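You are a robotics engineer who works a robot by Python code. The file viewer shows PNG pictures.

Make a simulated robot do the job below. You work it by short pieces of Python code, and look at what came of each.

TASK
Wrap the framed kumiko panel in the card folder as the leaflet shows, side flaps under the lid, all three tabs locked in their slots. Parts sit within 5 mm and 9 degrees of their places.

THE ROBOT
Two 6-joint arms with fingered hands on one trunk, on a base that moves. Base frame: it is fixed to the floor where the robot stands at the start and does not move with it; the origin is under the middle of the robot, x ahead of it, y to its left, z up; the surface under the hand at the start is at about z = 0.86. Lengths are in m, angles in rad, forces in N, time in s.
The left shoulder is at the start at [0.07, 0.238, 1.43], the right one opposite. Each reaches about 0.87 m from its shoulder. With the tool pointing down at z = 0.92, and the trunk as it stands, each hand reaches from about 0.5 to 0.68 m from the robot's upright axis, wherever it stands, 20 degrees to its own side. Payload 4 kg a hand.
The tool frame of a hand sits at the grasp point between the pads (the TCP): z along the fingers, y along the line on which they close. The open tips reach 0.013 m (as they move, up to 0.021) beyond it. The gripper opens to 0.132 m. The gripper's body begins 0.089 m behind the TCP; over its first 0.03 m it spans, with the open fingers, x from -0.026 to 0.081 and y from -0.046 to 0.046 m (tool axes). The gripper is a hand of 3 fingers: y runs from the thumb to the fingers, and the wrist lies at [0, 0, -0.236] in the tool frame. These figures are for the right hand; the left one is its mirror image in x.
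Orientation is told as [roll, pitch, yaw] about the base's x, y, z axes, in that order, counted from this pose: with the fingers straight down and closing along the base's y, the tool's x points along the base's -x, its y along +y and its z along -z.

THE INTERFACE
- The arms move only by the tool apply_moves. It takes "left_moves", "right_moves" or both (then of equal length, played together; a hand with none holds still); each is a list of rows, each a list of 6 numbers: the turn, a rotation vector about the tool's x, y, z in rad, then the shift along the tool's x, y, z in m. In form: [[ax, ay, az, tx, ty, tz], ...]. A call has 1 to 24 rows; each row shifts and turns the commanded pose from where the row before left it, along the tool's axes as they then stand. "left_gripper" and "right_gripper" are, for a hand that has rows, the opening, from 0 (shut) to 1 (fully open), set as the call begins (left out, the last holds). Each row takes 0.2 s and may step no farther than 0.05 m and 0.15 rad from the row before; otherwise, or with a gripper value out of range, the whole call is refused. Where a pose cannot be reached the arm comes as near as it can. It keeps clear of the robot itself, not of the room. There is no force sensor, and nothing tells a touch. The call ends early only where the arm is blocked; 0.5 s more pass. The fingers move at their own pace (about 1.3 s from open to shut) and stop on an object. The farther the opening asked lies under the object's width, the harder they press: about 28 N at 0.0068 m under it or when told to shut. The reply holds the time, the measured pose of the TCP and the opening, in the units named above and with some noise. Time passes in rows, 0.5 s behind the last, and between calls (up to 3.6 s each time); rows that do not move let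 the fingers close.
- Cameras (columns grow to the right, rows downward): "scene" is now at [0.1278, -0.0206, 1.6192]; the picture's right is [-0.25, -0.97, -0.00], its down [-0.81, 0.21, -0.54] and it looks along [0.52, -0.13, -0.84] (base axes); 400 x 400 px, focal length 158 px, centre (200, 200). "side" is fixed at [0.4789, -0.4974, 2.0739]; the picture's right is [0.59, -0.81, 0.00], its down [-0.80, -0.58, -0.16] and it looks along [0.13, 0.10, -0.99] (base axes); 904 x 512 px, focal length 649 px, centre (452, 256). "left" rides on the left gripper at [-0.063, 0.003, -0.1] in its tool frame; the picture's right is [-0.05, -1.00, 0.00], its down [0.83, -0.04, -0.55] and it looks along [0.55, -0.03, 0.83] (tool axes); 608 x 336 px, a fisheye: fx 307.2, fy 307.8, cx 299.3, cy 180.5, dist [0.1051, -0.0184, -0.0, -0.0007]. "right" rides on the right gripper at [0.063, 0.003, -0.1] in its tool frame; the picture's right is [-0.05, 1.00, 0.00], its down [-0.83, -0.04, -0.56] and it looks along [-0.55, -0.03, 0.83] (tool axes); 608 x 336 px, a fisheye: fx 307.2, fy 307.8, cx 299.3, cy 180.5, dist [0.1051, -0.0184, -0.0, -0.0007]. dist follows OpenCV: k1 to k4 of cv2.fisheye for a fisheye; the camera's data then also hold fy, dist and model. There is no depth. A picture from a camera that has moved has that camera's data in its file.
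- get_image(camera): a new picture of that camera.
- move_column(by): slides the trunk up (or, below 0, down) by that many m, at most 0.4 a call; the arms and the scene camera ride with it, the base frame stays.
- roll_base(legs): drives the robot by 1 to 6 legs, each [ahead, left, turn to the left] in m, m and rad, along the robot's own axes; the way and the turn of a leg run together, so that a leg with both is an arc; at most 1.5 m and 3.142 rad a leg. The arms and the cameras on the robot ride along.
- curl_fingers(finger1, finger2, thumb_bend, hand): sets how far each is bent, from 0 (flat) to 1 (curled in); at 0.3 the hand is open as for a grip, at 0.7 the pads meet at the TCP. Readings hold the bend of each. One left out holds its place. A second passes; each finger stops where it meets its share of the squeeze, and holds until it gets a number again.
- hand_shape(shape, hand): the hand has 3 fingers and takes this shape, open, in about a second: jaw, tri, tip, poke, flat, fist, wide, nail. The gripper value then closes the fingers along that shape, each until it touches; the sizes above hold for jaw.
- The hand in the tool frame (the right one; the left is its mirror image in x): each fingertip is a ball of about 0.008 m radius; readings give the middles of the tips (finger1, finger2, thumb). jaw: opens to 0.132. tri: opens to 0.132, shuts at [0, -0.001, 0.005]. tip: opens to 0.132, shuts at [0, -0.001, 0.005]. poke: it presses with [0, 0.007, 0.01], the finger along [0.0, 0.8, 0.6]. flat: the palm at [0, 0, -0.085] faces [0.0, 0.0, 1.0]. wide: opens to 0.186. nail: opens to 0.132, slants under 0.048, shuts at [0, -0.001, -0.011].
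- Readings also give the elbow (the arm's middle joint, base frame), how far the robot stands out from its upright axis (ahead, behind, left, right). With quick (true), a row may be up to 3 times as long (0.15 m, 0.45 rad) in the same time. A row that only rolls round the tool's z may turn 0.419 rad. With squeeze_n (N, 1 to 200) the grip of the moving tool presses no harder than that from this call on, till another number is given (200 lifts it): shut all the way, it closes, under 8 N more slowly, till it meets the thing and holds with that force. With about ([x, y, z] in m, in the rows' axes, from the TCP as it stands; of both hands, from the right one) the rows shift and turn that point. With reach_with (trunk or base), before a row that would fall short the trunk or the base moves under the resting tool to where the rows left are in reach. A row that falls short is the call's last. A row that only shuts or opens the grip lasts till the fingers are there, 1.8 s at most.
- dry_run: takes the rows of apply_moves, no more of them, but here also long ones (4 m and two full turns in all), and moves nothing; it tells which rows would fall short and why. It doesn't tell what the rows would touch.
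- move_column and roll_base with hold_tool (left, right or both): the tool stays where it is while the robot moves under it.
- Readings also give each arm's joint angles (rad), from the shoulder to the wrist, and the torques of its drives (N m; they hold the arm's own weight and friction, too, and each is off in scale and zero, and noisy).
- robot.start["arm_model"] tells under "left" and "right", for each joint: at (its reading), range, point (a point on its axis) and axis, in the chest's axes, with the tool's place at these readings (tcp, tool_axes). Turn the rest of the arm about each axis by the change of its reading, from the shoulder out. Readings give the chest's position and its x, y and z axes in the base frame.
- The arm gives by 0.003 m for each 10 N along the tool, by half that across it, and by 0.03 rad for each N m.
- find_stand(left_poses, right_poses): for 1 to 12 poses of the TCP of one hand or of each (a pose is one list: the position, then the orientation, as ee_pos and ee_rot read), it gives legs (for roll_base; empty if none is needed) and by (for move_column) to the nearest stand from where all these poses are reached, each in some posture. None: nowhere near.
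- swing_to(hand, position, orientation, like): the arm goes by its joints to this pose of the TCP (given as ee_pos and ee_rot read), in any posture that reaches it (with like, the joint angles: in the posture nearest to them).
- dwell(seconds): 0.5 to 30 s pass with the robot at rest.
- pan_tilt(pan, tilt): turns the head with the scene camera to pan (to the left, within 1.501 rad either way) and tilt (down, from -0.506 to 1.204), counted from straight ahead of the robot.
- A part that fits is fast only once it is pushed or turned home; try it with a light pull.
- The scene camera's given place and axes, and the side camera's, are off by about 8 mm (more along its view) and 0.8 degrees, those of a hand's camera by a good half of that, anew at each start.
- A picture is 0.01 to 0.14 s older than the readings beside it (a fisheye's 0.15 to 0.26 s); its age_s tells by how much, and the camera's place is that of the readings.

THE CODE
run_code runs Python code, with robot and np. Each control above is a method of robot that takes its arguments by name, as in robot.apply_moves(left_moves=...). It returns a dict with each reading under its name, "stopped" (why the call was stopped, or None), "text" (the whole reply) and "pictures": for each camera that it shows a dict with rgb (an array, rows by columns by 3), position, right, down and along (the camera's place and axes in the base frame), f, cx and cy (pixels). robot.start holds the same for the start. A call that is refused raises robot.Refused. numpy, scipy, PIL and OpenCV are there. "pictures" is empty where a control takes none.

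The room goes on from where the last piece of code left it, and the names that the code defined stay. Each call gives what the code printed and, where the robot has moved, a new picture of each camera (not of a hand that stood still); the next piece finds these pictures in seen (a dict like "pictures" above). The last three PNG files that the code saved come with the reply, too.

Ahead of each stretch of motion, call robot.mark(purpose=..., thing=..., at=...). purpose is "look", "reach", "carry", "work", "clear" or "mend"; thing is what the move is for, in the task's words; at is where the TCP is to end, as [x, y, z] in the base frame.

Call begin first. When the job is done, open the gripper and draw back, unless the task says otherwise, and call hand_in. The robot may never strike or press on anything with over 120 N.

Request:
begin()

```text
The code runs in /workdir/runs/start0.
time: 0.0
left_ee_pos: [0.6169, 0.0751, 1.059]
left_ee_rot: [0.001, 0.001, 0.0]
left_width: 0.1321
left_shape: jaw
left_bend: [0.3, 0.3, 0.3]
left_fingertips: [[-0.0115, 0.0749, 0.0047], [0.0123, 0.0742, 0.0055], [-0.0007, -0.0748, 0.0039]]
left_joint angles: [0.794, -0.326, 0.0, 1.035, -0.236, -1.847, 1.742]
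left_joint torques: [17.46, -2.88, 0.8, 5.95, 0.21, 0.02, -0.06]
left_elbow: [0.3072, 0.1368, 1.2387]
right_ee_pos: [0.3979, -0.3305, 1.1565]
right_ee_rot: [0.001, 0.002, 0.002]
right_width: 0.132
right_shape: jaw
right_bend: [0.3, 0.3, 0.3]
right_fingertips: [[0.0129, 0.0742, 0.0047], [-0.0124, 0.0734, 0.004], [0.0, -0.0753, 0.0041]]
right_joint angles: [-0.499, 2.498, 0.0, 2.211, -1.089, 0.635, 2.218]
right_joint torques: [9.76, 5.69, 0.04, -1.93, -0.07, 0.07, 0.03]
right_elbow: [0.2197, -0.4301, 1.641]
trunk travel left (down, up): [-0.875, 0.065]
robot x, y, heading: [0.0003, -0.0006, 0.0]
stands out: [0.704, 0.235, 0.306, 0.508]
chest position: [0.0039, -0.0018, 1.4286]
chest axes: [[1.0, 0.0, -0.0029], [0.0, 1.0, 0.0011], [0.0029, -0.0011, 1.0]]
head pan, tilt: [-0.253, 0.997]
at 0 s; pictures: scene, right, left, side
```

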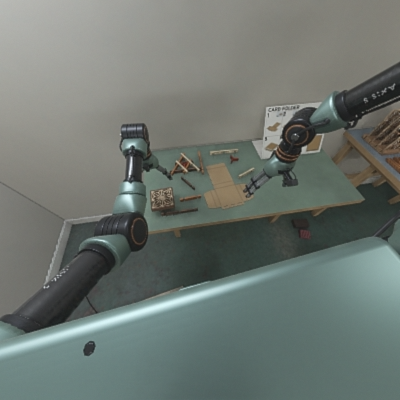

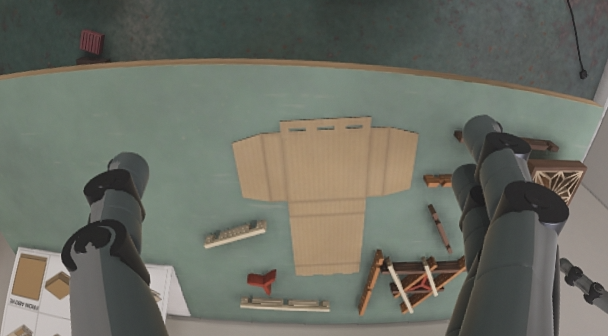

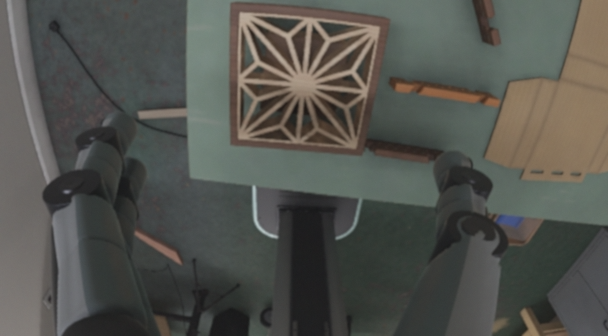

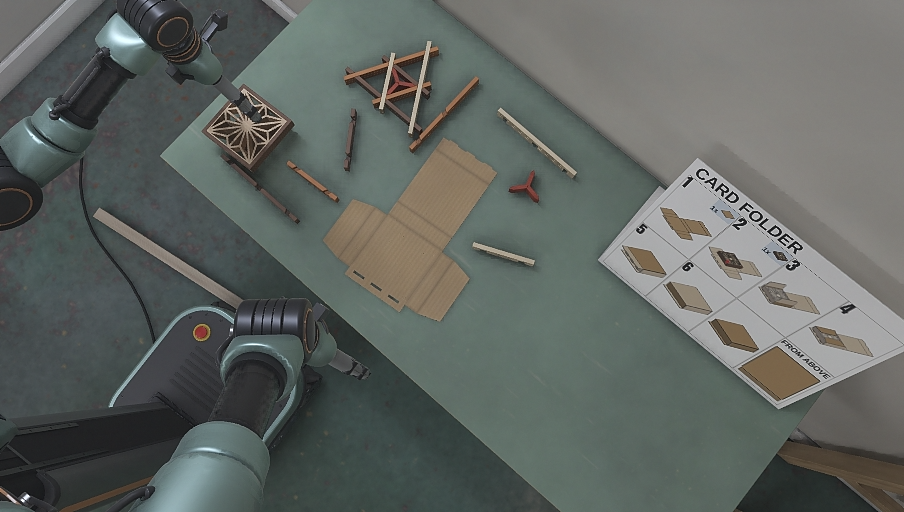

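```python
from PIL import Image
import cv2, os
print(os.getcwd())
S=robot.start
print(S.keys())
for k,v in S['pictures'].items():
    print(k,{a:(b if a!='rgb' else b.shape) for a,b in v.items()})
def crop(img,box,sc,name):
    im=Image.fromarray(img).crop(box)
    im=im.resize((int(im.width*sc),int(im.height*sc)),Image.LANCZOS); im.save(name); return im
P=S['pictures']
crop(P['side']['rgb'],(590,150,904,420),4,'leaf.png')
crop(P['side']['rgb'],(190,70,520,330),4,'card.png')
crop(P['right']['rgb'],(200,90,460,320),4,'r.png')
print(S['arm_model'])
```

```text
/workdir/runs/start0
dict_keys(['stopped', 'text', 'time', 'left_ee_pos', 'left_ee_rot', 'left_width', 'left_shape', 'left_bend', 'left_fingertips', 'left_joint angles', 'left_joint torques', 'left_elbow', 'right_ee_pos', 'right_ee_rot', 'right_width', 'right_shape', 'right_bend', 'right_fingertips', 'right_joint angles', 'right_joint torques', 'right_elbow', 'trunk travel left (down, up)', 'robot x, y, heading', 'stands out', 'chest position', 'chest axes', 'head pan, tilt', 'pictures', 'arm_model'])
scene {'position': array([ 0.1278, -0.0206,  1.6192]), 'right': array([-2.496e-01, -9.684e-01, -3.000e-04]), 'down': array([-0.8147,  0.2101, -0.5405]), 'along': array([ 0.5235, -0.1346, -0.8413]), 'f': 158.5, 'cx': 200.0, 'cy': 200.0, 'age_s': 0.049, 'rgb': (400, 400, 3)}
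right {'position': array([ 0.3347, -0.3293,  1.2561]), 'right': array([5.040e-02, 9.987e-01, 8.000e-04]), 'down': array([ 0.8319, -0.0424,  0.5533]), 'along': array([ 0.5526, -0.0272, -0.833 ]), 'f': 307.2, 'cx': 299.3, 'cy': 180.5, 'fy': 307.8, 'dist': array([ 0.1051, -0.0184, -0.    , -0.0007]), 'model': 'fisheye', 'age_s': 0.199, 'rgb': (336, 608, 3)}
left {'position': array([0.6797, 0.0793, 1.1571]), 'right': array([ 0.0514, -0.9987, -0.0016]), 'down': array([-0.8297, -0.0437,  0.5565]), 'along': array([-0.5558, -0.0273, -0.8309]), 'f': 307.2, 'cx': 299.3, 'cy': 180.5, 'fy': 307.8, 'dist': array([ 0.1051, -0.0184, -0.    , -0.0007]), 'model': 'fisheye', 'age_s': 0.199, 'rgb': (336, 608, 3)}
side {'position': array([ 0.4789, -0.4974,  2.0739]), 'right': array([ 0.5914, -0.8064,  0.    ]), 'down': array([-0.7958, -0.5836, -0.1614]), 'along': array([ 0.1302,  0.0955, -0.9869]), 'f': 649.2, 'cx': 452.0, 'cy': 256.0, 'age_s': 0.069, 'rgb': (512, 904, 3)}
{'left': {'at': [0.79325, -0.32568, 0.0, 1.0355, -0.23562, -1.84673, 1.74166], 'range': [[-1.15192, 2.96706], [-0.40143, 2.56563], [0.0, 0.0], [0.03491, 2.51327], [-2.86234, 2.86234], [-2.00713, 2.00713], [-3.00197, 3.00197]], 'point': [[0.0659, 0.1694, 0.0004], [0.0659, 0.2392, 0.0004], [0.131, 0.2084, -0.0633], [0.3038, 0.1364, -0.1905], [0.4062, 0.1117, -0.1905], [0.6093, 0.0768, -0.1311], [0.6096, 0.0767, -0.1861]], 'axis': [[0.0, -1.0, 0.0011], [0.6994, 0.0008, 0.7147], [0.0, 0.0, 0.0], [-0.2287, -0.9472, 0.2248], [-0.947, 0.1629, -0.2769], [-0.1696, -0.9855, 0.0005], [-0.0046, 0.0013, 1.0]], 'slides': [False, False, False, False, False, False, False], 'tcp': [0.6104, 0.0765, -0.3675], 'tool_axes': [[-1.0, -0.0005, -0.0046], [-0.0005, 1.0, -0.0013], [0.0046, -0.0013, -1.0]]}, 'right': {'at': [-0.50004, 2.49704, 0.0,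 2.21133, -1.08996, 0.63565, 2.21831], 'range': [[-1.15192, 2.96706], [-0.40143, 2.56563], [0.0, 0.0], [0.03491, 2.51327], [-2.86234, 2.86234], [-2.00713, 2.00713], [-3.00197, 3.00197]], 'point': [[0.0659, -0.1663, 0.0008], [0.0659, -0.2361, 0.0009], [0.1025, -0.2938, 0.0685], [0.2144, -0.4285, 0.212], [0.2874, -0.4067, 0.1393], [0.3897, -0.3299, -0.0328], [0.3899, -0.3299, -0.0878]], 'axis': [[0.0, -1.0, 0.0011], [-0.8789, 0.0005, 0.4769], [0.0, 0.0, 0.0], [0.2865, 0.7999, 0.5272], [0.4768, 0.3582, -0.8027], [-0.6042, 0.7968, -0.0033], [0.0046, -0.0006, -1.0]], 'slides': [False, False, False, False, False, False, False], 'tcp': [0.3908, -0.33, -0.2692], 'tool_axes': [[-1.0, -0.0011, -0.0046], [-0.0011, 1.0, -0.0006], [0.0046, -0.0006, -1.0]]}}
at 0 s; pictures: leaf.png, card.png, r.png
```

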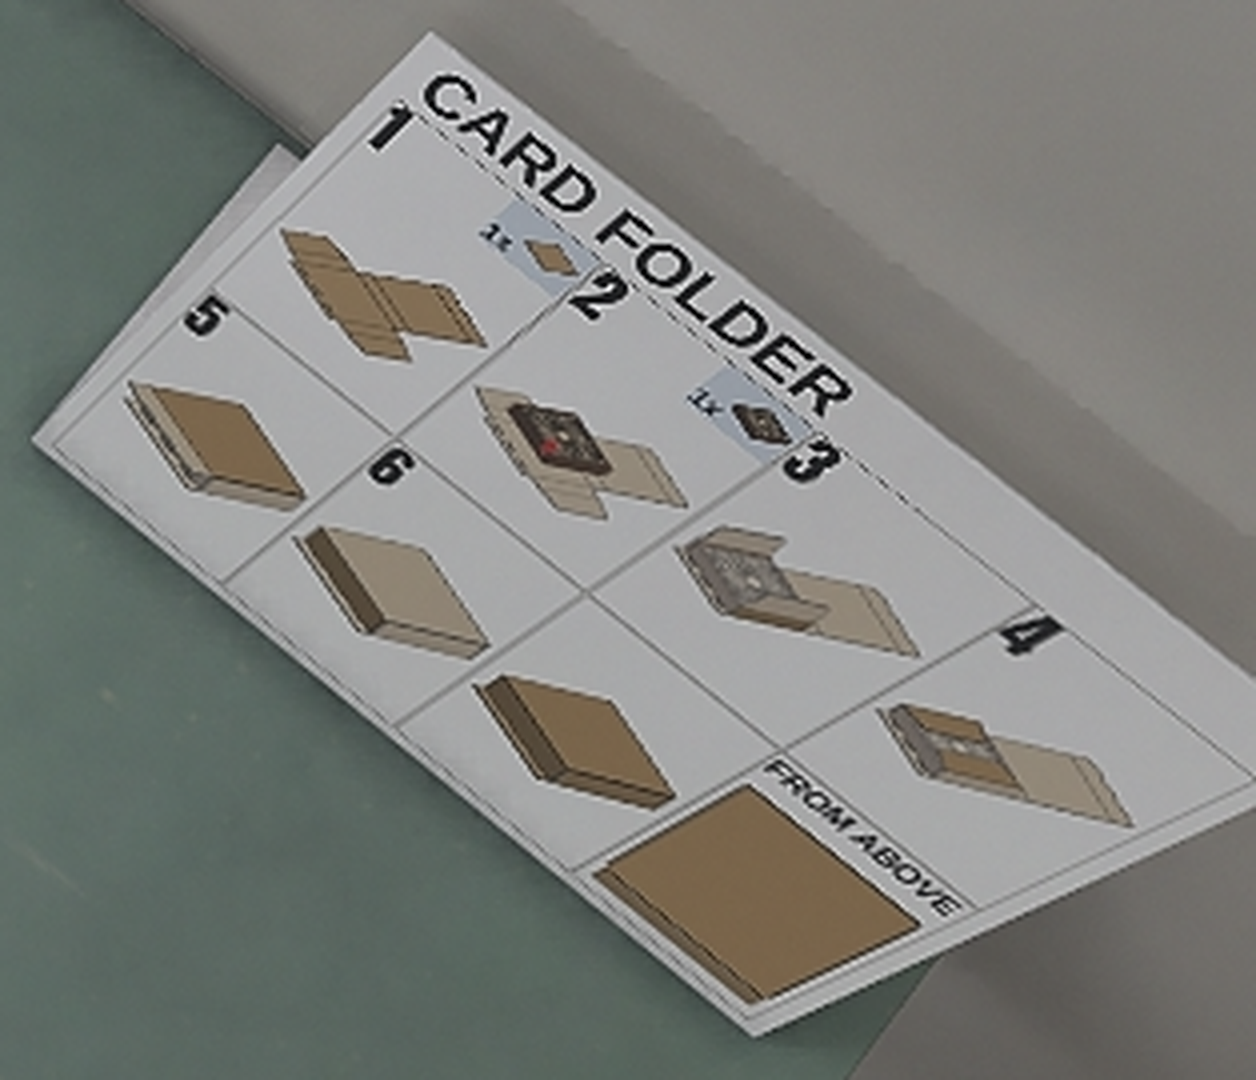

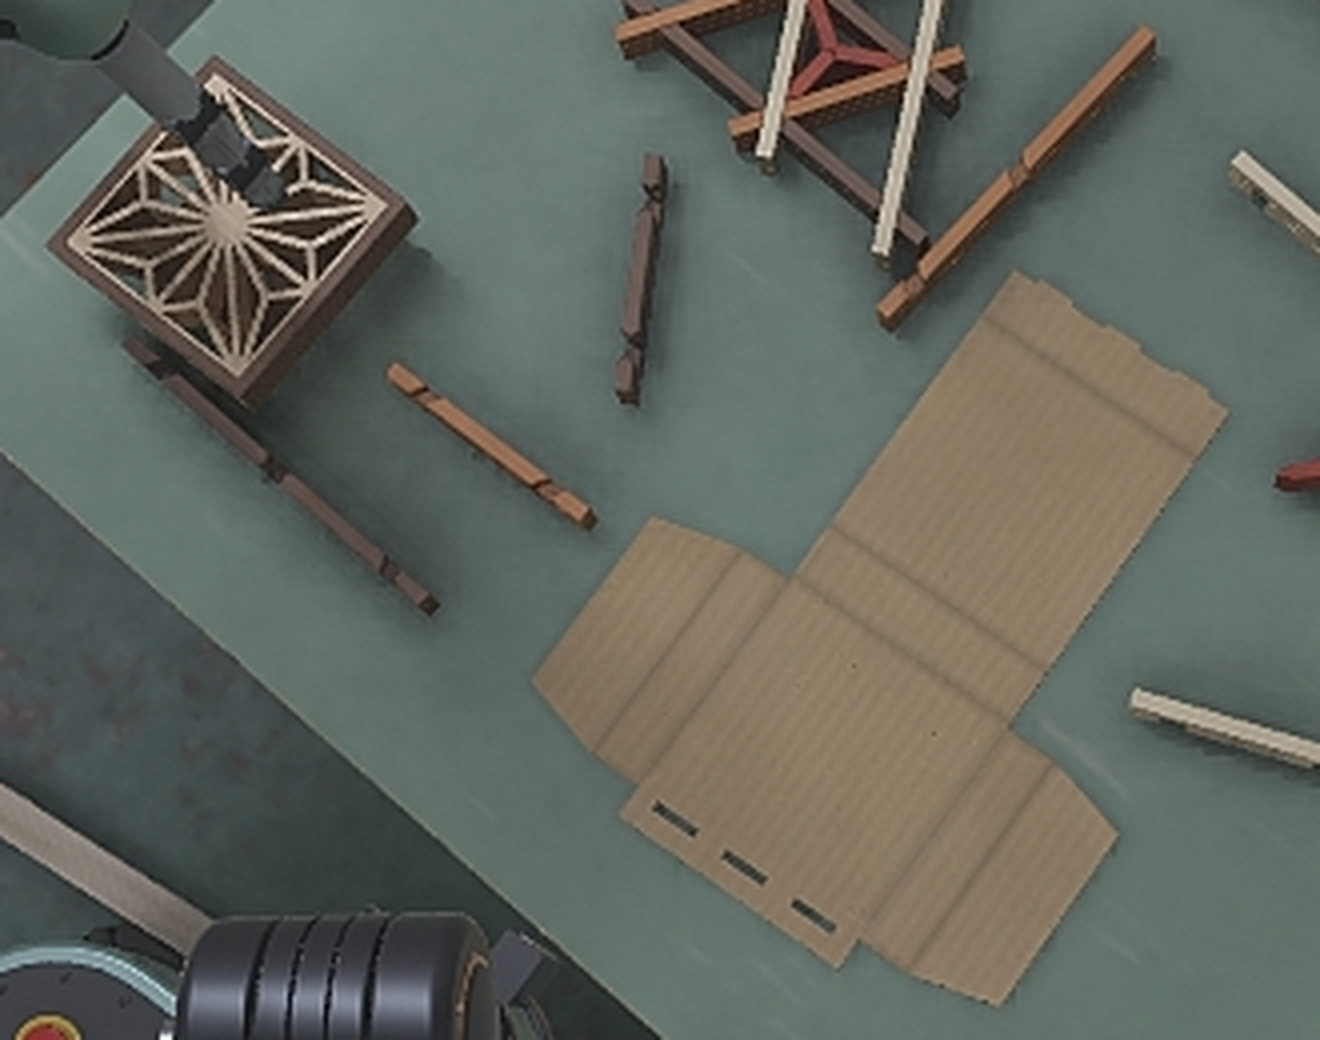

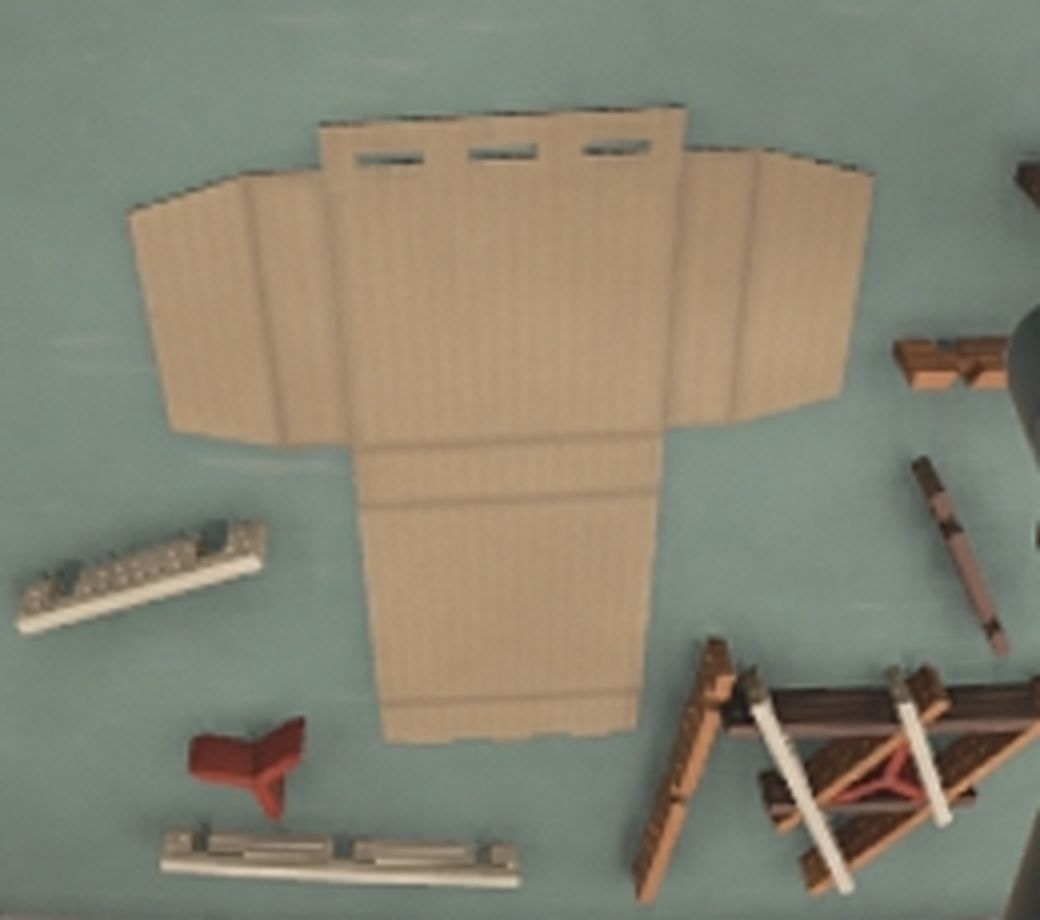

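```python
from scipy.spatial.transform import Rotation as Rot
def ray(c,u,v):
    u=np.asarray(u,float);v=np.asarray(v,float)
    if c.get('model')=='fisheye':
        x=(u-c['cx'])/c['f'];y=(v-c['cy'])/c['fy']
        td=np.hypot(x,y);th=td.copy();k=c['dist']
        for i in range(20):
            th=td/(1+k[0]*th**2+k[1]*th**4+k[2]*th**6+k[3]*th**8)
        s=np.where(td>1e-9,np.sin(th)/np.maximum(td,1e-9),1)
        d=(x*s)[...,None]*c['right']+(y*s)[...,None]*c['down']+np.cos(th)[...,None]*c['along']
    else:
        x=(u-c['cx'])/c['f'];y=(v-c['cy'])/c['f']
        d=x[...,None]*c['right']+y[...,None]*c['down']+c['along']
    return d/np.linalg.norm(d,axis=-1,keepdims=True)
def onz(c,u,v,z):
    d=ray(c,u,v);t=(z-c['position'][2])/d[...,2]
    return c['position']+d*t[...,None]
def proj(c,p):
    p=np.asarray(p,float)-c['position']
    x=p@c['right'];y=p@c['down'];z=p@c['along']
    if c.get('model')=='fisheye':
        r=np.hypot(x,y);th=np.arctan2(r,z);k=c['dist']
        td=th*(1+k[0]*th**2+k[1]*th**4+k[2]*th**6+k[3]*th**8)
        s=td/np.maximum(r,1e-12)
        return np.stack([c['cx']+c['f']*x*s,c['cy']+c['fy']*y*s],-1)
    return np.stack([c['cx']+c['f']*x/z,c['cy']+c['f']*y/z],-1)
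def tri(obs):
    A=np.zeros((3,3));b=np.zeros(3)
    for c,u,v in obs:
        d=ray(c,u,v);M=np.eye(3)-np.outer(d,d);A+=M;b+=M@c['position']
    p=np.linalg.solve(A,b)
    return p,[np.round(proj(c,p)-[u,v],1) for c,u,v in obs]
def grab(cam,n=6):
    ims=[];c=None
    for i in range(n):
        r=robot.get_image(camera=cam);c=r['pictures'][cam];ims.append(c['rgb'].astype(float))
    c=dict(c);c['rgb']=np.mean(ims,0).round().astype(np.uint8);c['t']=r.get('time');return c
def ortho(c,z,xr,yr,res=0.0005,grid=0.02,name=None):
    xs=np.arange(xr[1],xr[0],-res);ys=np.arange(yr[1],yr[0],-res)
    X,Y=np.meshgrid(xs,ys,indexing='ij')
    uv=proj(c,np.stack([X,Y,np.full_like(X,z)],-1)).astype(np.float32)
    im=cv2.remap(c['rgb'],uv[...,0],uv[...,1],cv2.INTER_CUBIC)
    if grid:
        for x in np.arange(np.ceil(xr[0]/grid)*grid,xr[1],grid):
            r=int(round((xr[1]-x)/res));cv2.line(im,(0,r),(12,r),(255,255,0),1);cv2.putText(im,'%.2f'%x,(14,r+4),0,0.4,(255,255,0),1)
            for y in np.arange(np.ceil(yr[0]/grid)*grid,yr[1],grid):
                cv2.circle(im,(int(round((yr[1]-y)/res)),r),1,(0,255,255),-1)
        for y in np.arange(np.ceil(yr[0]/grid)*grid,yr[1],grid):
            q=int(round((yr[1]-y)/res));cv2.line(im,(q,0),(q,12),(255,255,0),1);cv2.putText(im,'%.2f'%y,(q-16,24),0,0.33,(255,255,0),1)
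    if name: Image.fromarray(im).save(name)
    return im
C0={k:grab(k) for k in ['side','right','left','scene']}
print([c['t'] for c in C0.values()])
ortho(C0['side'],0.86,(0.42,0.86),(-0.46,0.2),name='o1.png')
ortho(C0['right'],0.86,(0.42,0.86),(-0.46,0.2),name='o2.png')
src=np.float32([[697.5,158],[904+25,364],[779,409],[598,260]])
M=cv2.getPerspectiveTransform(src,np.float32([[0,0],[1400,0],[1400,1000],[0,1000]]))
Image.fromarray(cv2.warpPerspective(C0['side']['rgb'],M,(1400,1000),flags=cv2.INTER_CUBIC)).save('leaf.png')
```

```text
[None, None, None, None]
at 0 s; pictures: o1.png, o2.png, leaf.png
```

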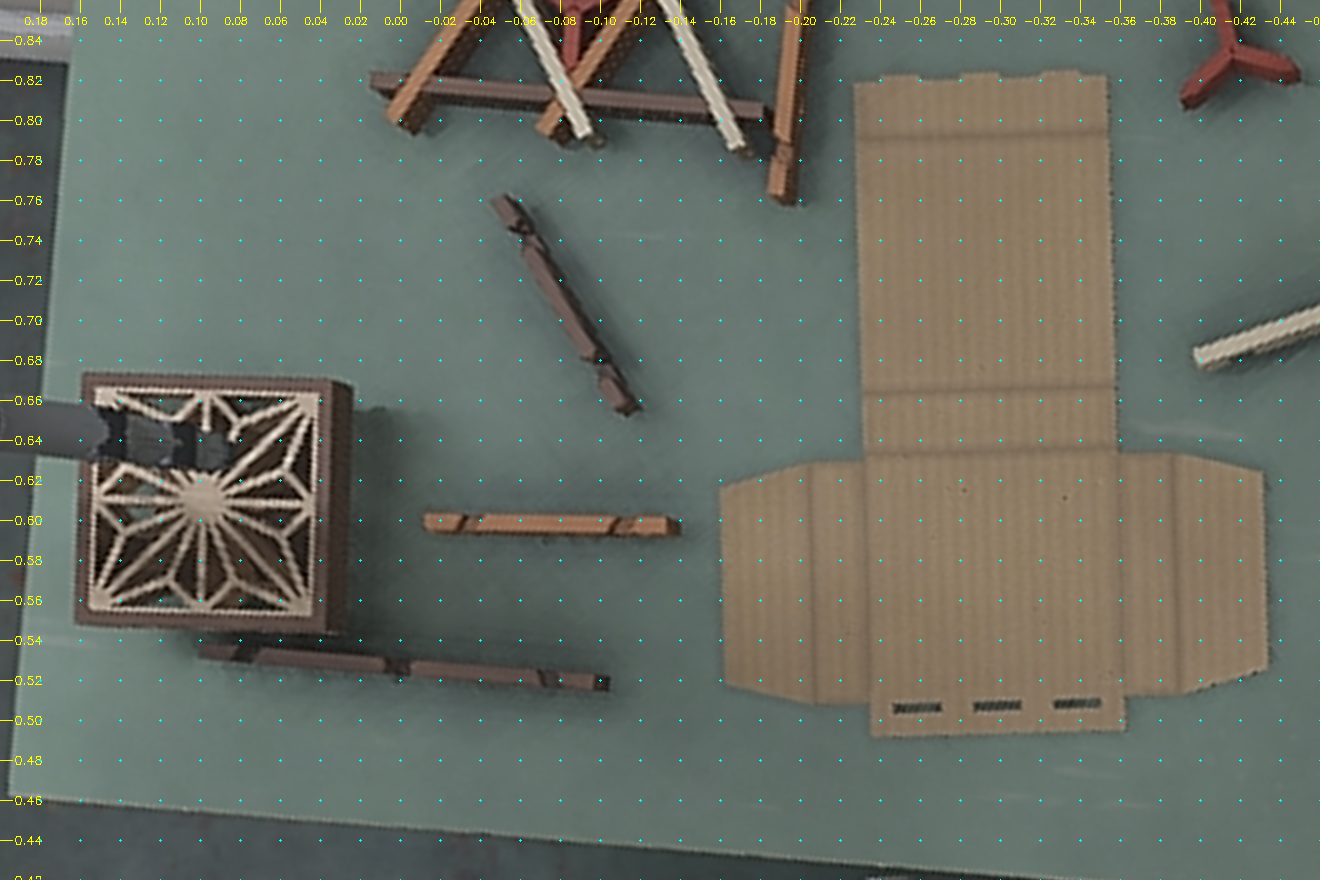

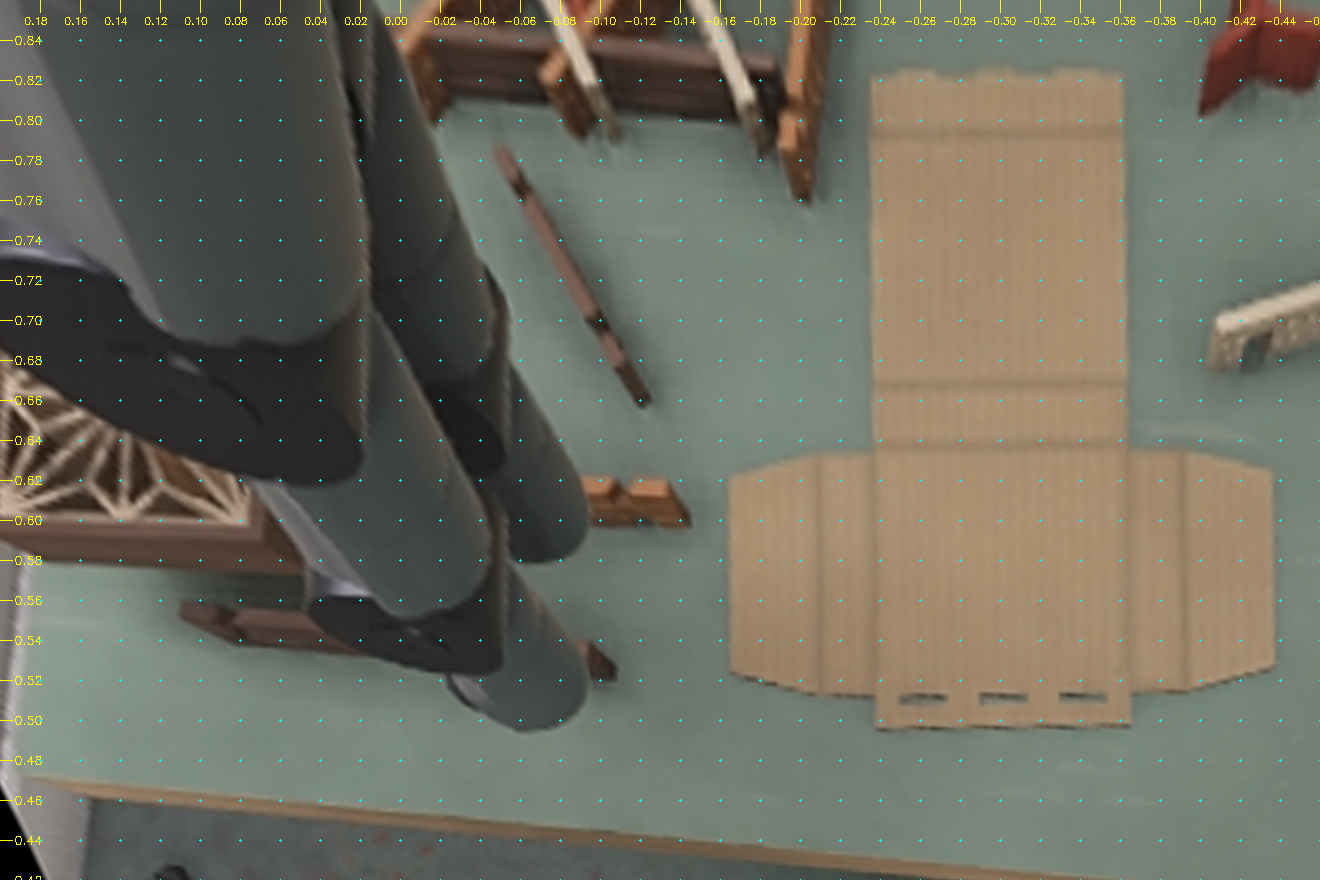

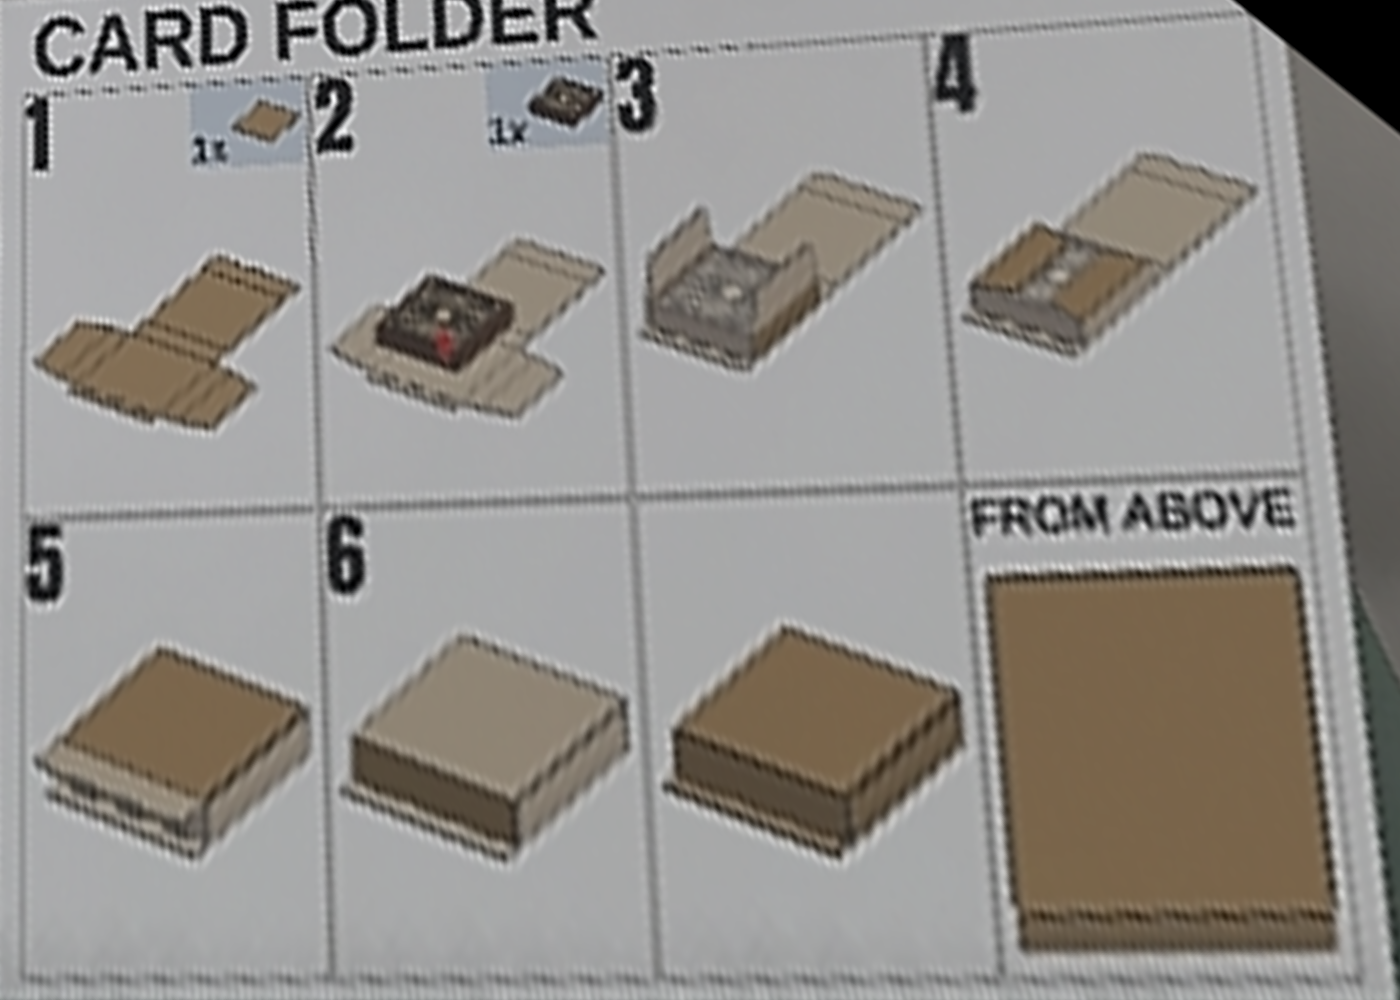

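```python
crop(C0['left']['rgb'],(200,0,460,190),5,'l.png')
crop(C0['right']['rgb'],(440,110,608,250),7,'r.png')
crop(C0['side']['rgb'],(190,75,310,185),9,'s.png')
```

```text
at 0 s; pictures: l.png, r.png, s.png
```

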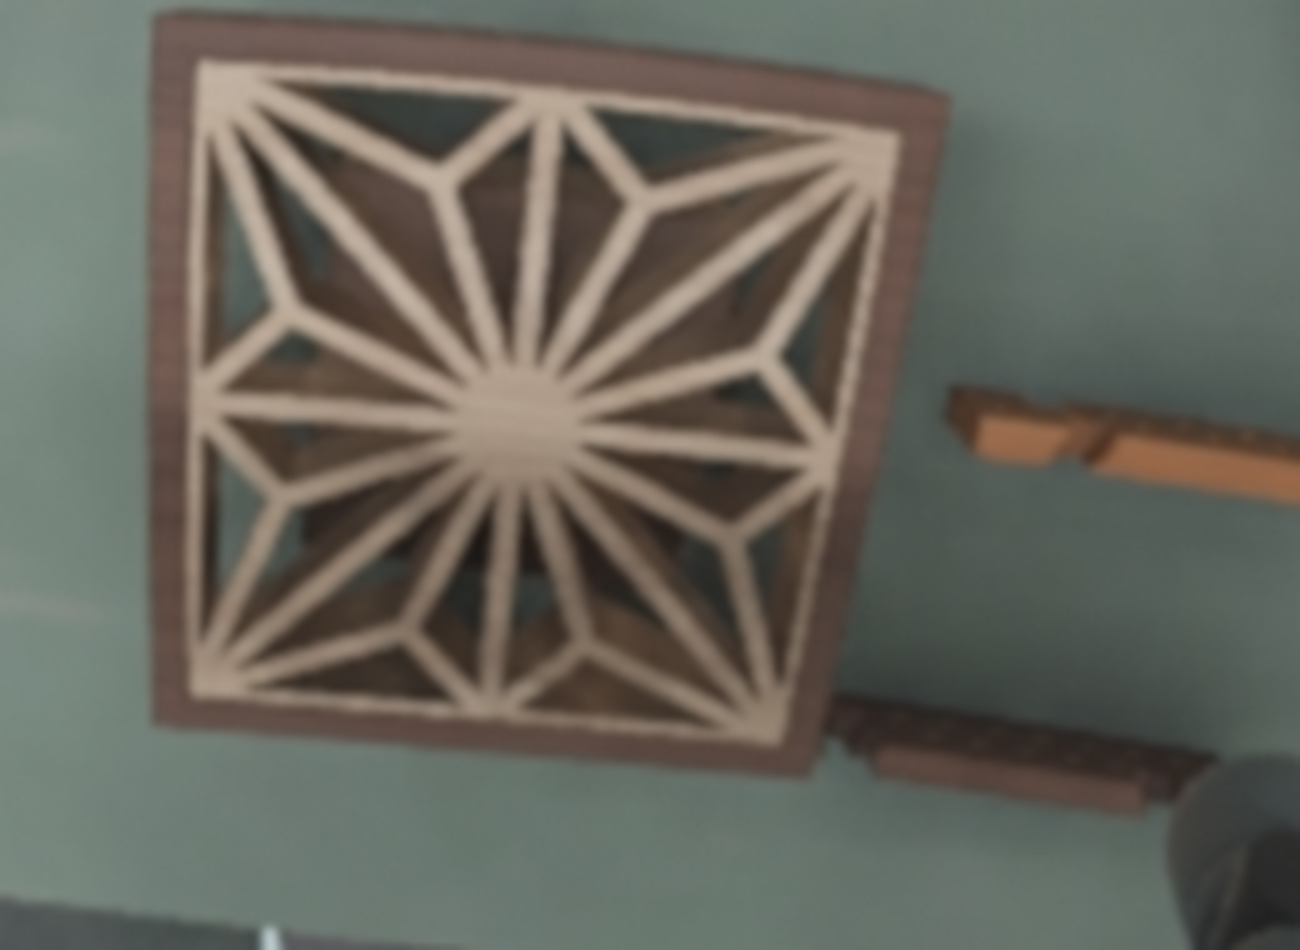

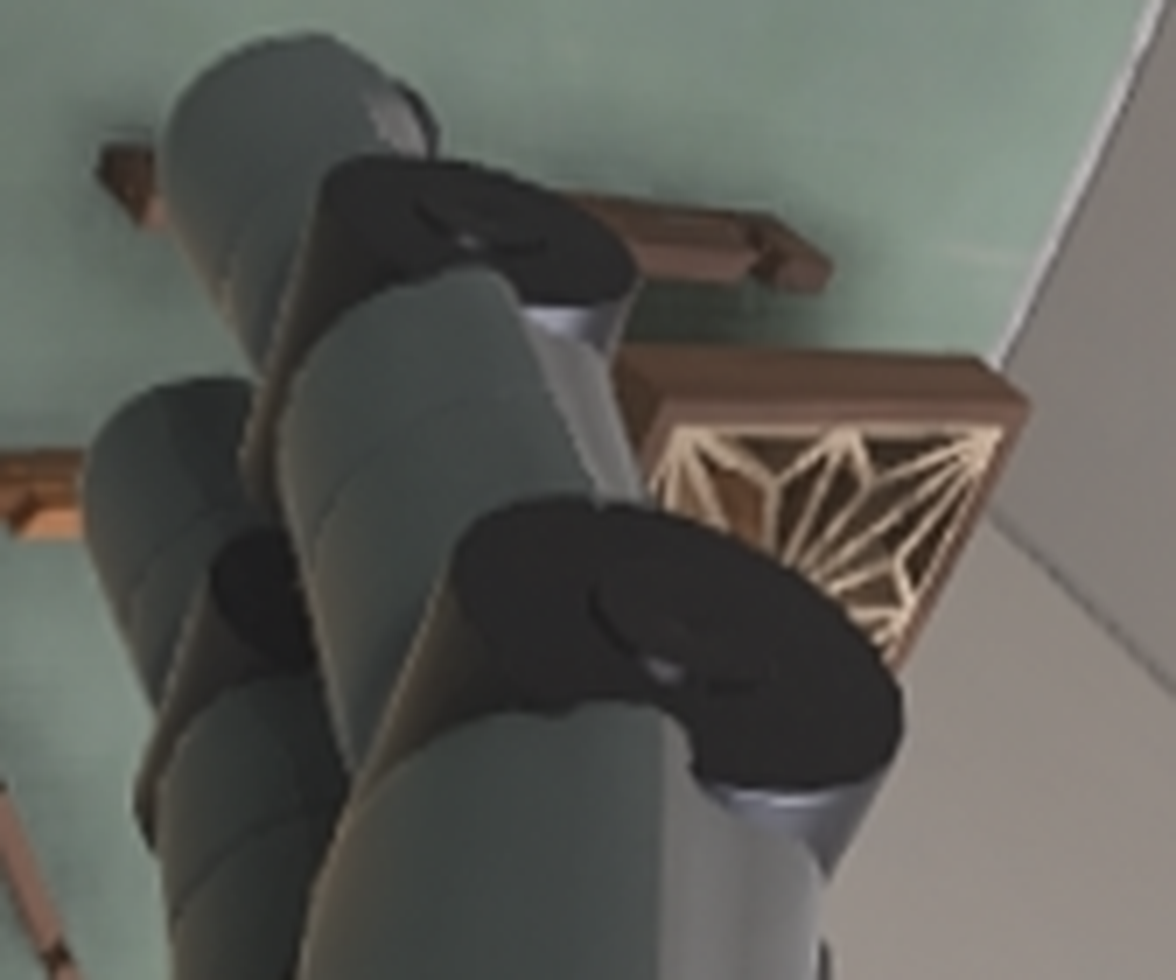

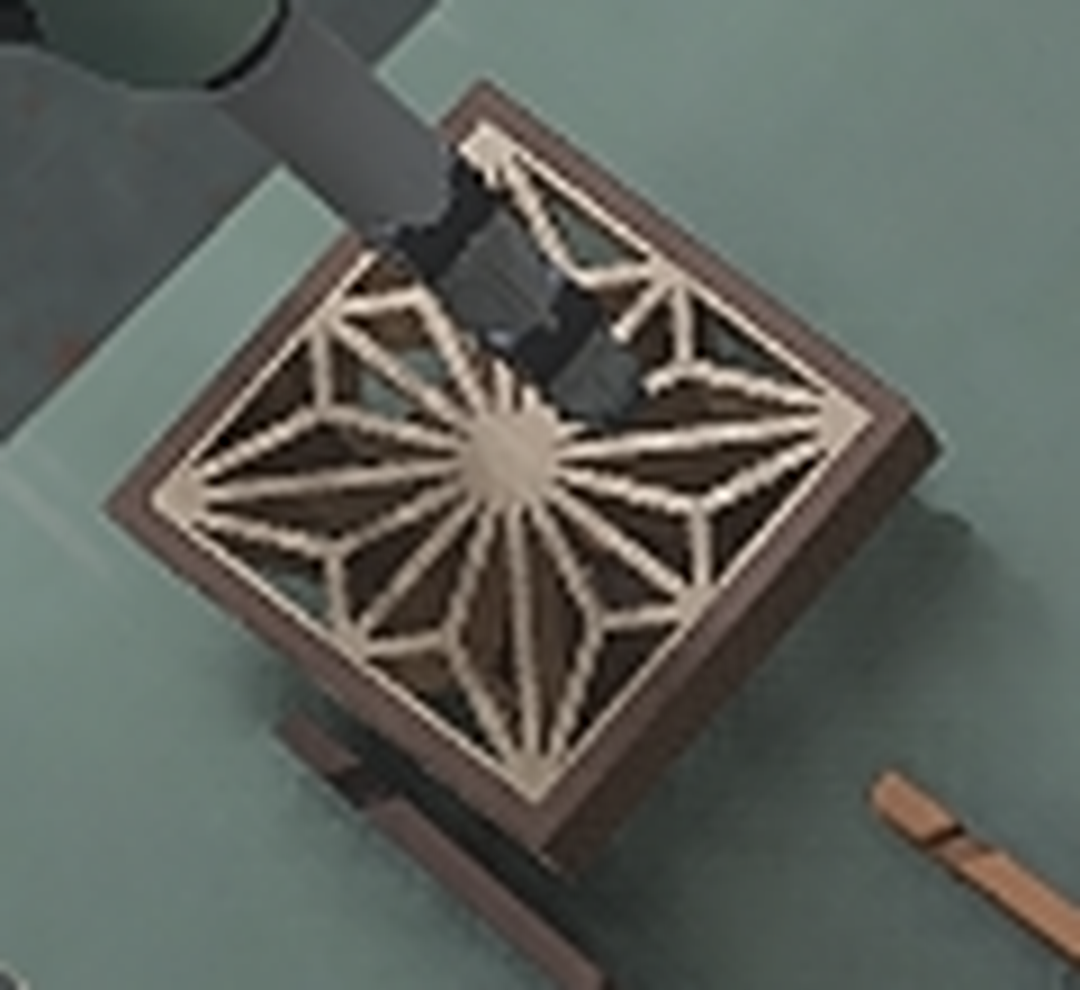

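```python
L=lambda X,Y:(C0['left'],200+X/5,Y/5)
Sd=lambda X,Y:(C0['side'],190+X/9,75+Y/9)
Rr=lambda X,Y:(C0['right'],440+X/7,110+Y/7)
np.set_printoptions(precision=4,suppress=True,linewidth=150)
for n,o in dict(FL=[L(199,60),Sd(483,122)],FR=[L(900,133),Sd(875,418)],NR=[L(780,745),Sd(535,803),Rr(675,427)],NL=[L(191,694),Sd(150,502),Rr(1003,428)],C=[L(517,427),Sd(510,458)],
   oFL=[L(153,20),Sd(483,77)],oFR=[L(950,100),Sd(907,408)],oNR=[L(812,778),Sd(535,852),Rr(668,397)],oNL=[L(153,724),Sd(103,512),Rr(1031,402)],bNR=[Sd(572,882),Rr(622,343)],
   NRlr=[L(780,745),Rr(675,427)],NLlr=[L(191,694),Rr(1003,428)]).items():
    print(n,*tri(o))
for z in (0.89,0.9,0.91,0.92):
    print(z,[onz(*L(*p),z)[:2] for p in [(153,20),(950,100),(812,778),(153,724)]])
    print('  ',[onz(*Sd(*p),z)[:2] for p in [(483,77),(907,408),(535,852),(103,512)]])
crop(C0['scene']['rgb'],(130,130,290,230),8,'s.png')
crop(C0['left']['rgb'],(440,0,608,200),5,'l.png')
```

```text
FL [0.6615 0.1264 0.9028] [array([-1.8,  2.9]), array([ 1.3, -0.4])]
FR [0.6578 0.0168 0.9086] [array([-1.,  2.]), array([ 0.8, -0.5])]
NR [0.5544 0.0197 0.9168] [array([3.3, 0.9]), array([ 1.3, -2.9]), array([ 1.4, -3.6])]
NL [0.5584 0.1244 0.9182] [array([2.8, 2.3]), array([ 1.6, -3.3]), array([ 1., -3.])]
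C [0.6055 0.0734 0.9064] [array([-1.1,  1.3]), array([ 0.8, -0.2])]
oFL [0.6685 0.1329 0.9037] [array([-1.1,  1.9]), array([ 0.9, -0.3])]
oFR [0.6634 0.0109 0.9127] [array([-1.3,  2.8]), array([ 1. , -0.7])]
oNR [0.5469 0.0133 0.9166] [array([2.5, 2. ]), array([ 1.5, -3.1]), array([ 0.8, -3.6])]
oNL [0.5516 0.1315 0.9173] [array([2.9, 2.4]), array([ 1.7, -3.6]), array([ 1. , -3.2])]
bNR [0.5415 0.0023 0.9117] [array([ 0.9, -0.1]), array([ 1. , -0.5])]
NRlr [0.5583 0.0211 0.9179] [array([ 2.6, -2.5]), array([ 1.7, -1.1])]
NLlr [0.5627 0.1252 0.9196] [array([ 1.3, -1.4]), array([ 0.9, -0.3])]
0.89 [array([0.6694, 0.1349]), array([0.6643, 0.0038]), array([0.5343, 0.0089]), array([0.5397, 0.1403])]
   [array([0.6693, 0.1413]), array([0.6648, 0.0214]), array([0.5421, 0.0234]), array([0.5459, 0.1444])]
0.9 [array([0.6698, 0.1328]), array([0.6649, 0.0066]), array([0.5398, 0.0115]), array([0.5449, 0.138 ])]
   [array([0.6677, 0.1359]), array([0.6632, 0.0171]), array([0.5415, 0.019 ]), array([0.5453, 0.139 ])]
0.91 [array([0.6702, 0.1307]), array([0.6654, 0.0094]), array([0.5452, 0.0141]), array([0.5501, 0.1357])]
   [array([0.6661, 0.1305]), array([0.6616, 0.0127]), array([0.541 , 0.0146]), array([0.5447, 0.1336])]
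0.92 [array([0.6706, 0.1286]), array([0.666 , 0.0123]), array([0.5506, 0.0168]), array([0.5554, 0.1334])]
   [array([0.6644, 0.1251]), array([0.66  , 0.0083]), array([0.5405, 0.0102]), array([0.5442, 0.1282])]
at 0 s; pictures: s.png, l.png
```

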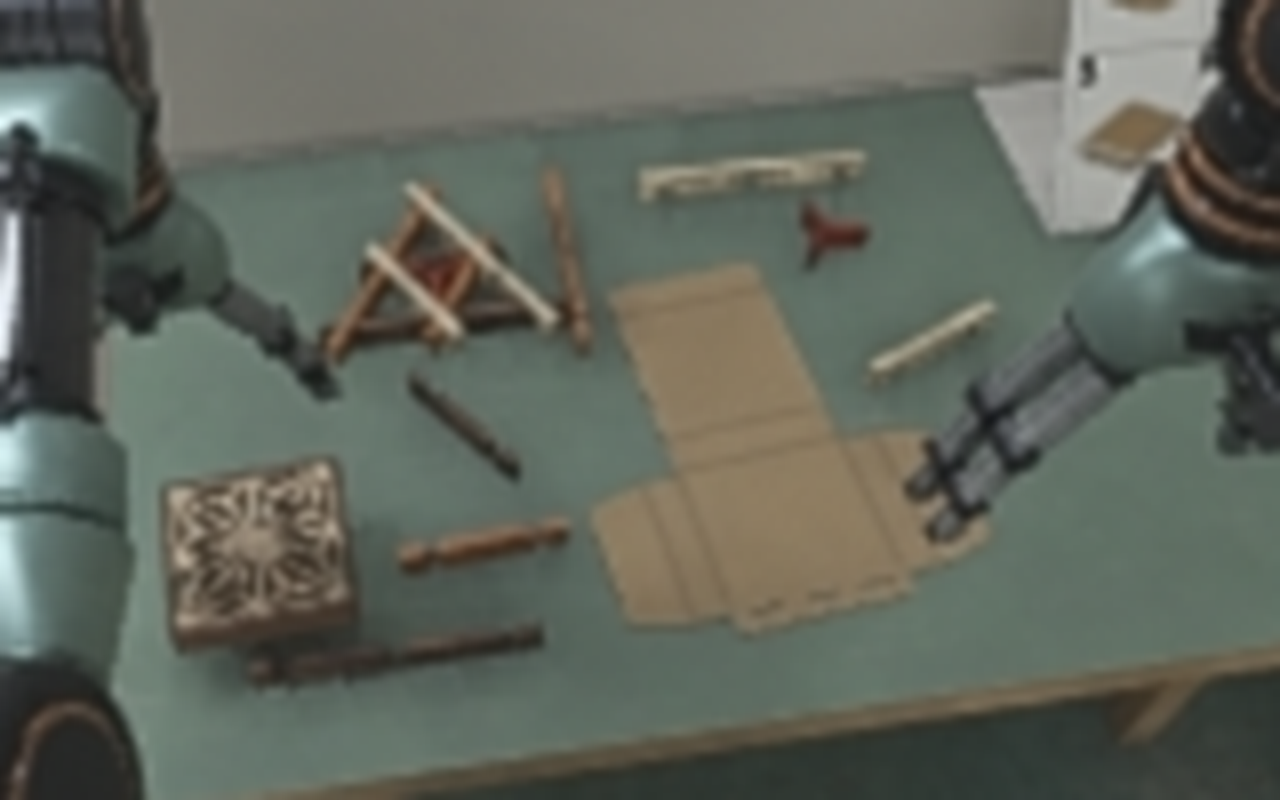

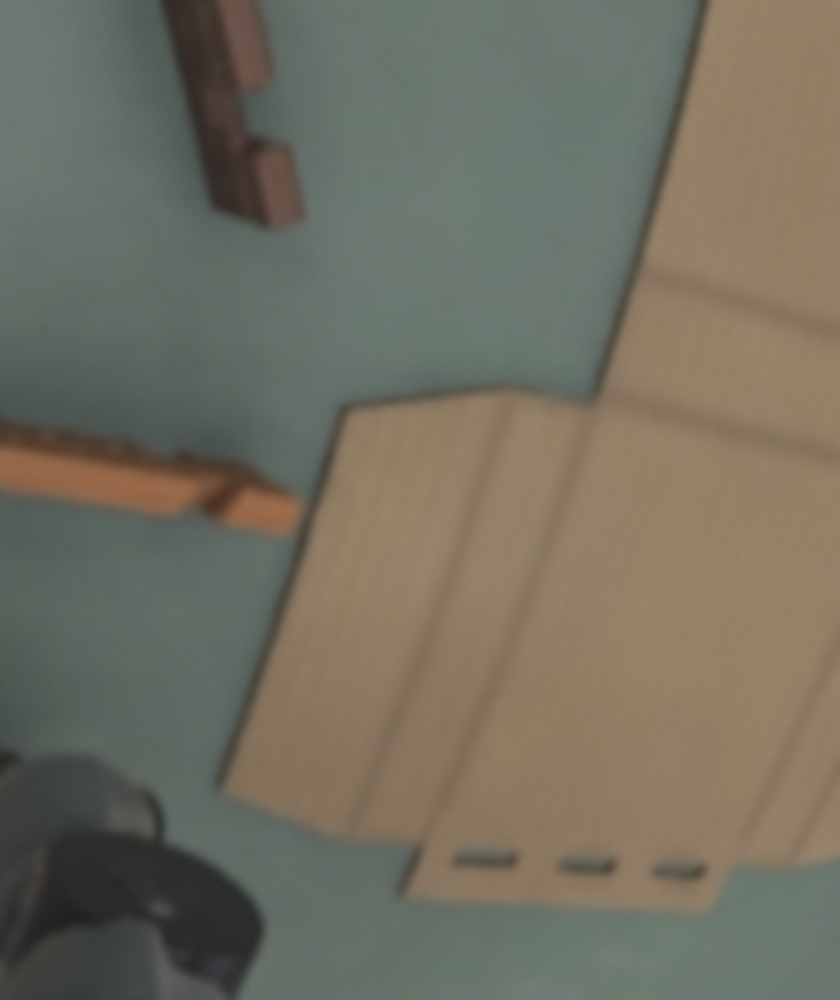

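```python
for p in [(97,213),(240,303)]: print('stick',onz(C0['side'],*p,0.02))
for p in [(140,115),(187,113)]: print('stick L',onz(C0['left'],*p,0.02))
for p in [(175,315),(205,305),(110,405),(300,410),(235,312)]: print('base',onz(C0['side'],*p,0.25),onz(C0['side'],*p,0.15))
for p in [(255,190),(360,200),(257,225),(355,232)]: print('baseL',onz(C0['left'],*p,0.25))
print('red',onz(C0['scene'],303,232,0.05),onz(C0['right'],92,45,0.1))
for p in [(178,236),(274,221),(316,214)]: print('leg',onz(C0['scene'],*p,0.7))
crop(C0['scene']['rgb'],(0,100,400,330),3.5,'s.png')
crop(C0['side']['rgb'],(60,180,420,512),3.3,'r.png')
crop(C0['left']['rgb'],(0,0,608,336),2.2,'l.png')
```

```text
stick [0.1833 0.7126 0.02  ]
stick [0.231  0.1538 0.02  ]
stick L [0.2122 0.7229 0.02  ]
stick L [0.2221 0.5114 0.02  ]
base [0.1248 0.2065 0.25  ] [0.1054 0.2451 0.15  ]
base [0.1962 0.1566 0.25  ] [0.1807 0.1925 0.15  ]
base [-0.1695  0.1908  0.25  ] [-0.205   0.2286  0.15  ]
base [ 0.1283 -0.2379  0.25  ] [ 0.1091 -0.2237  0.15  ]
base [0.2308 0.0761 0.25  ] [0.2172 0.1076 0.15  ]
baseL [0.0229 0.2088 0.25  ]
baseL [-0.0028 -0.1822  0.25  ]
baseL [-0.1482  0.2065  0.25  ]
baseL [-0.1663 -0.1896  0.25  ]
red [ 0.4527 -1.2116  0.05  ] [ 0.4139 -1.1589  0.1   ]
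leg [0.4836 0.0247 0.7   ]
leg [ 0.4288 -0.5833  0.7   ]
leg [ 0.4057 -0.8731  0.7   ]
at 0 s; pictures: s.png, r.png, l.png
```

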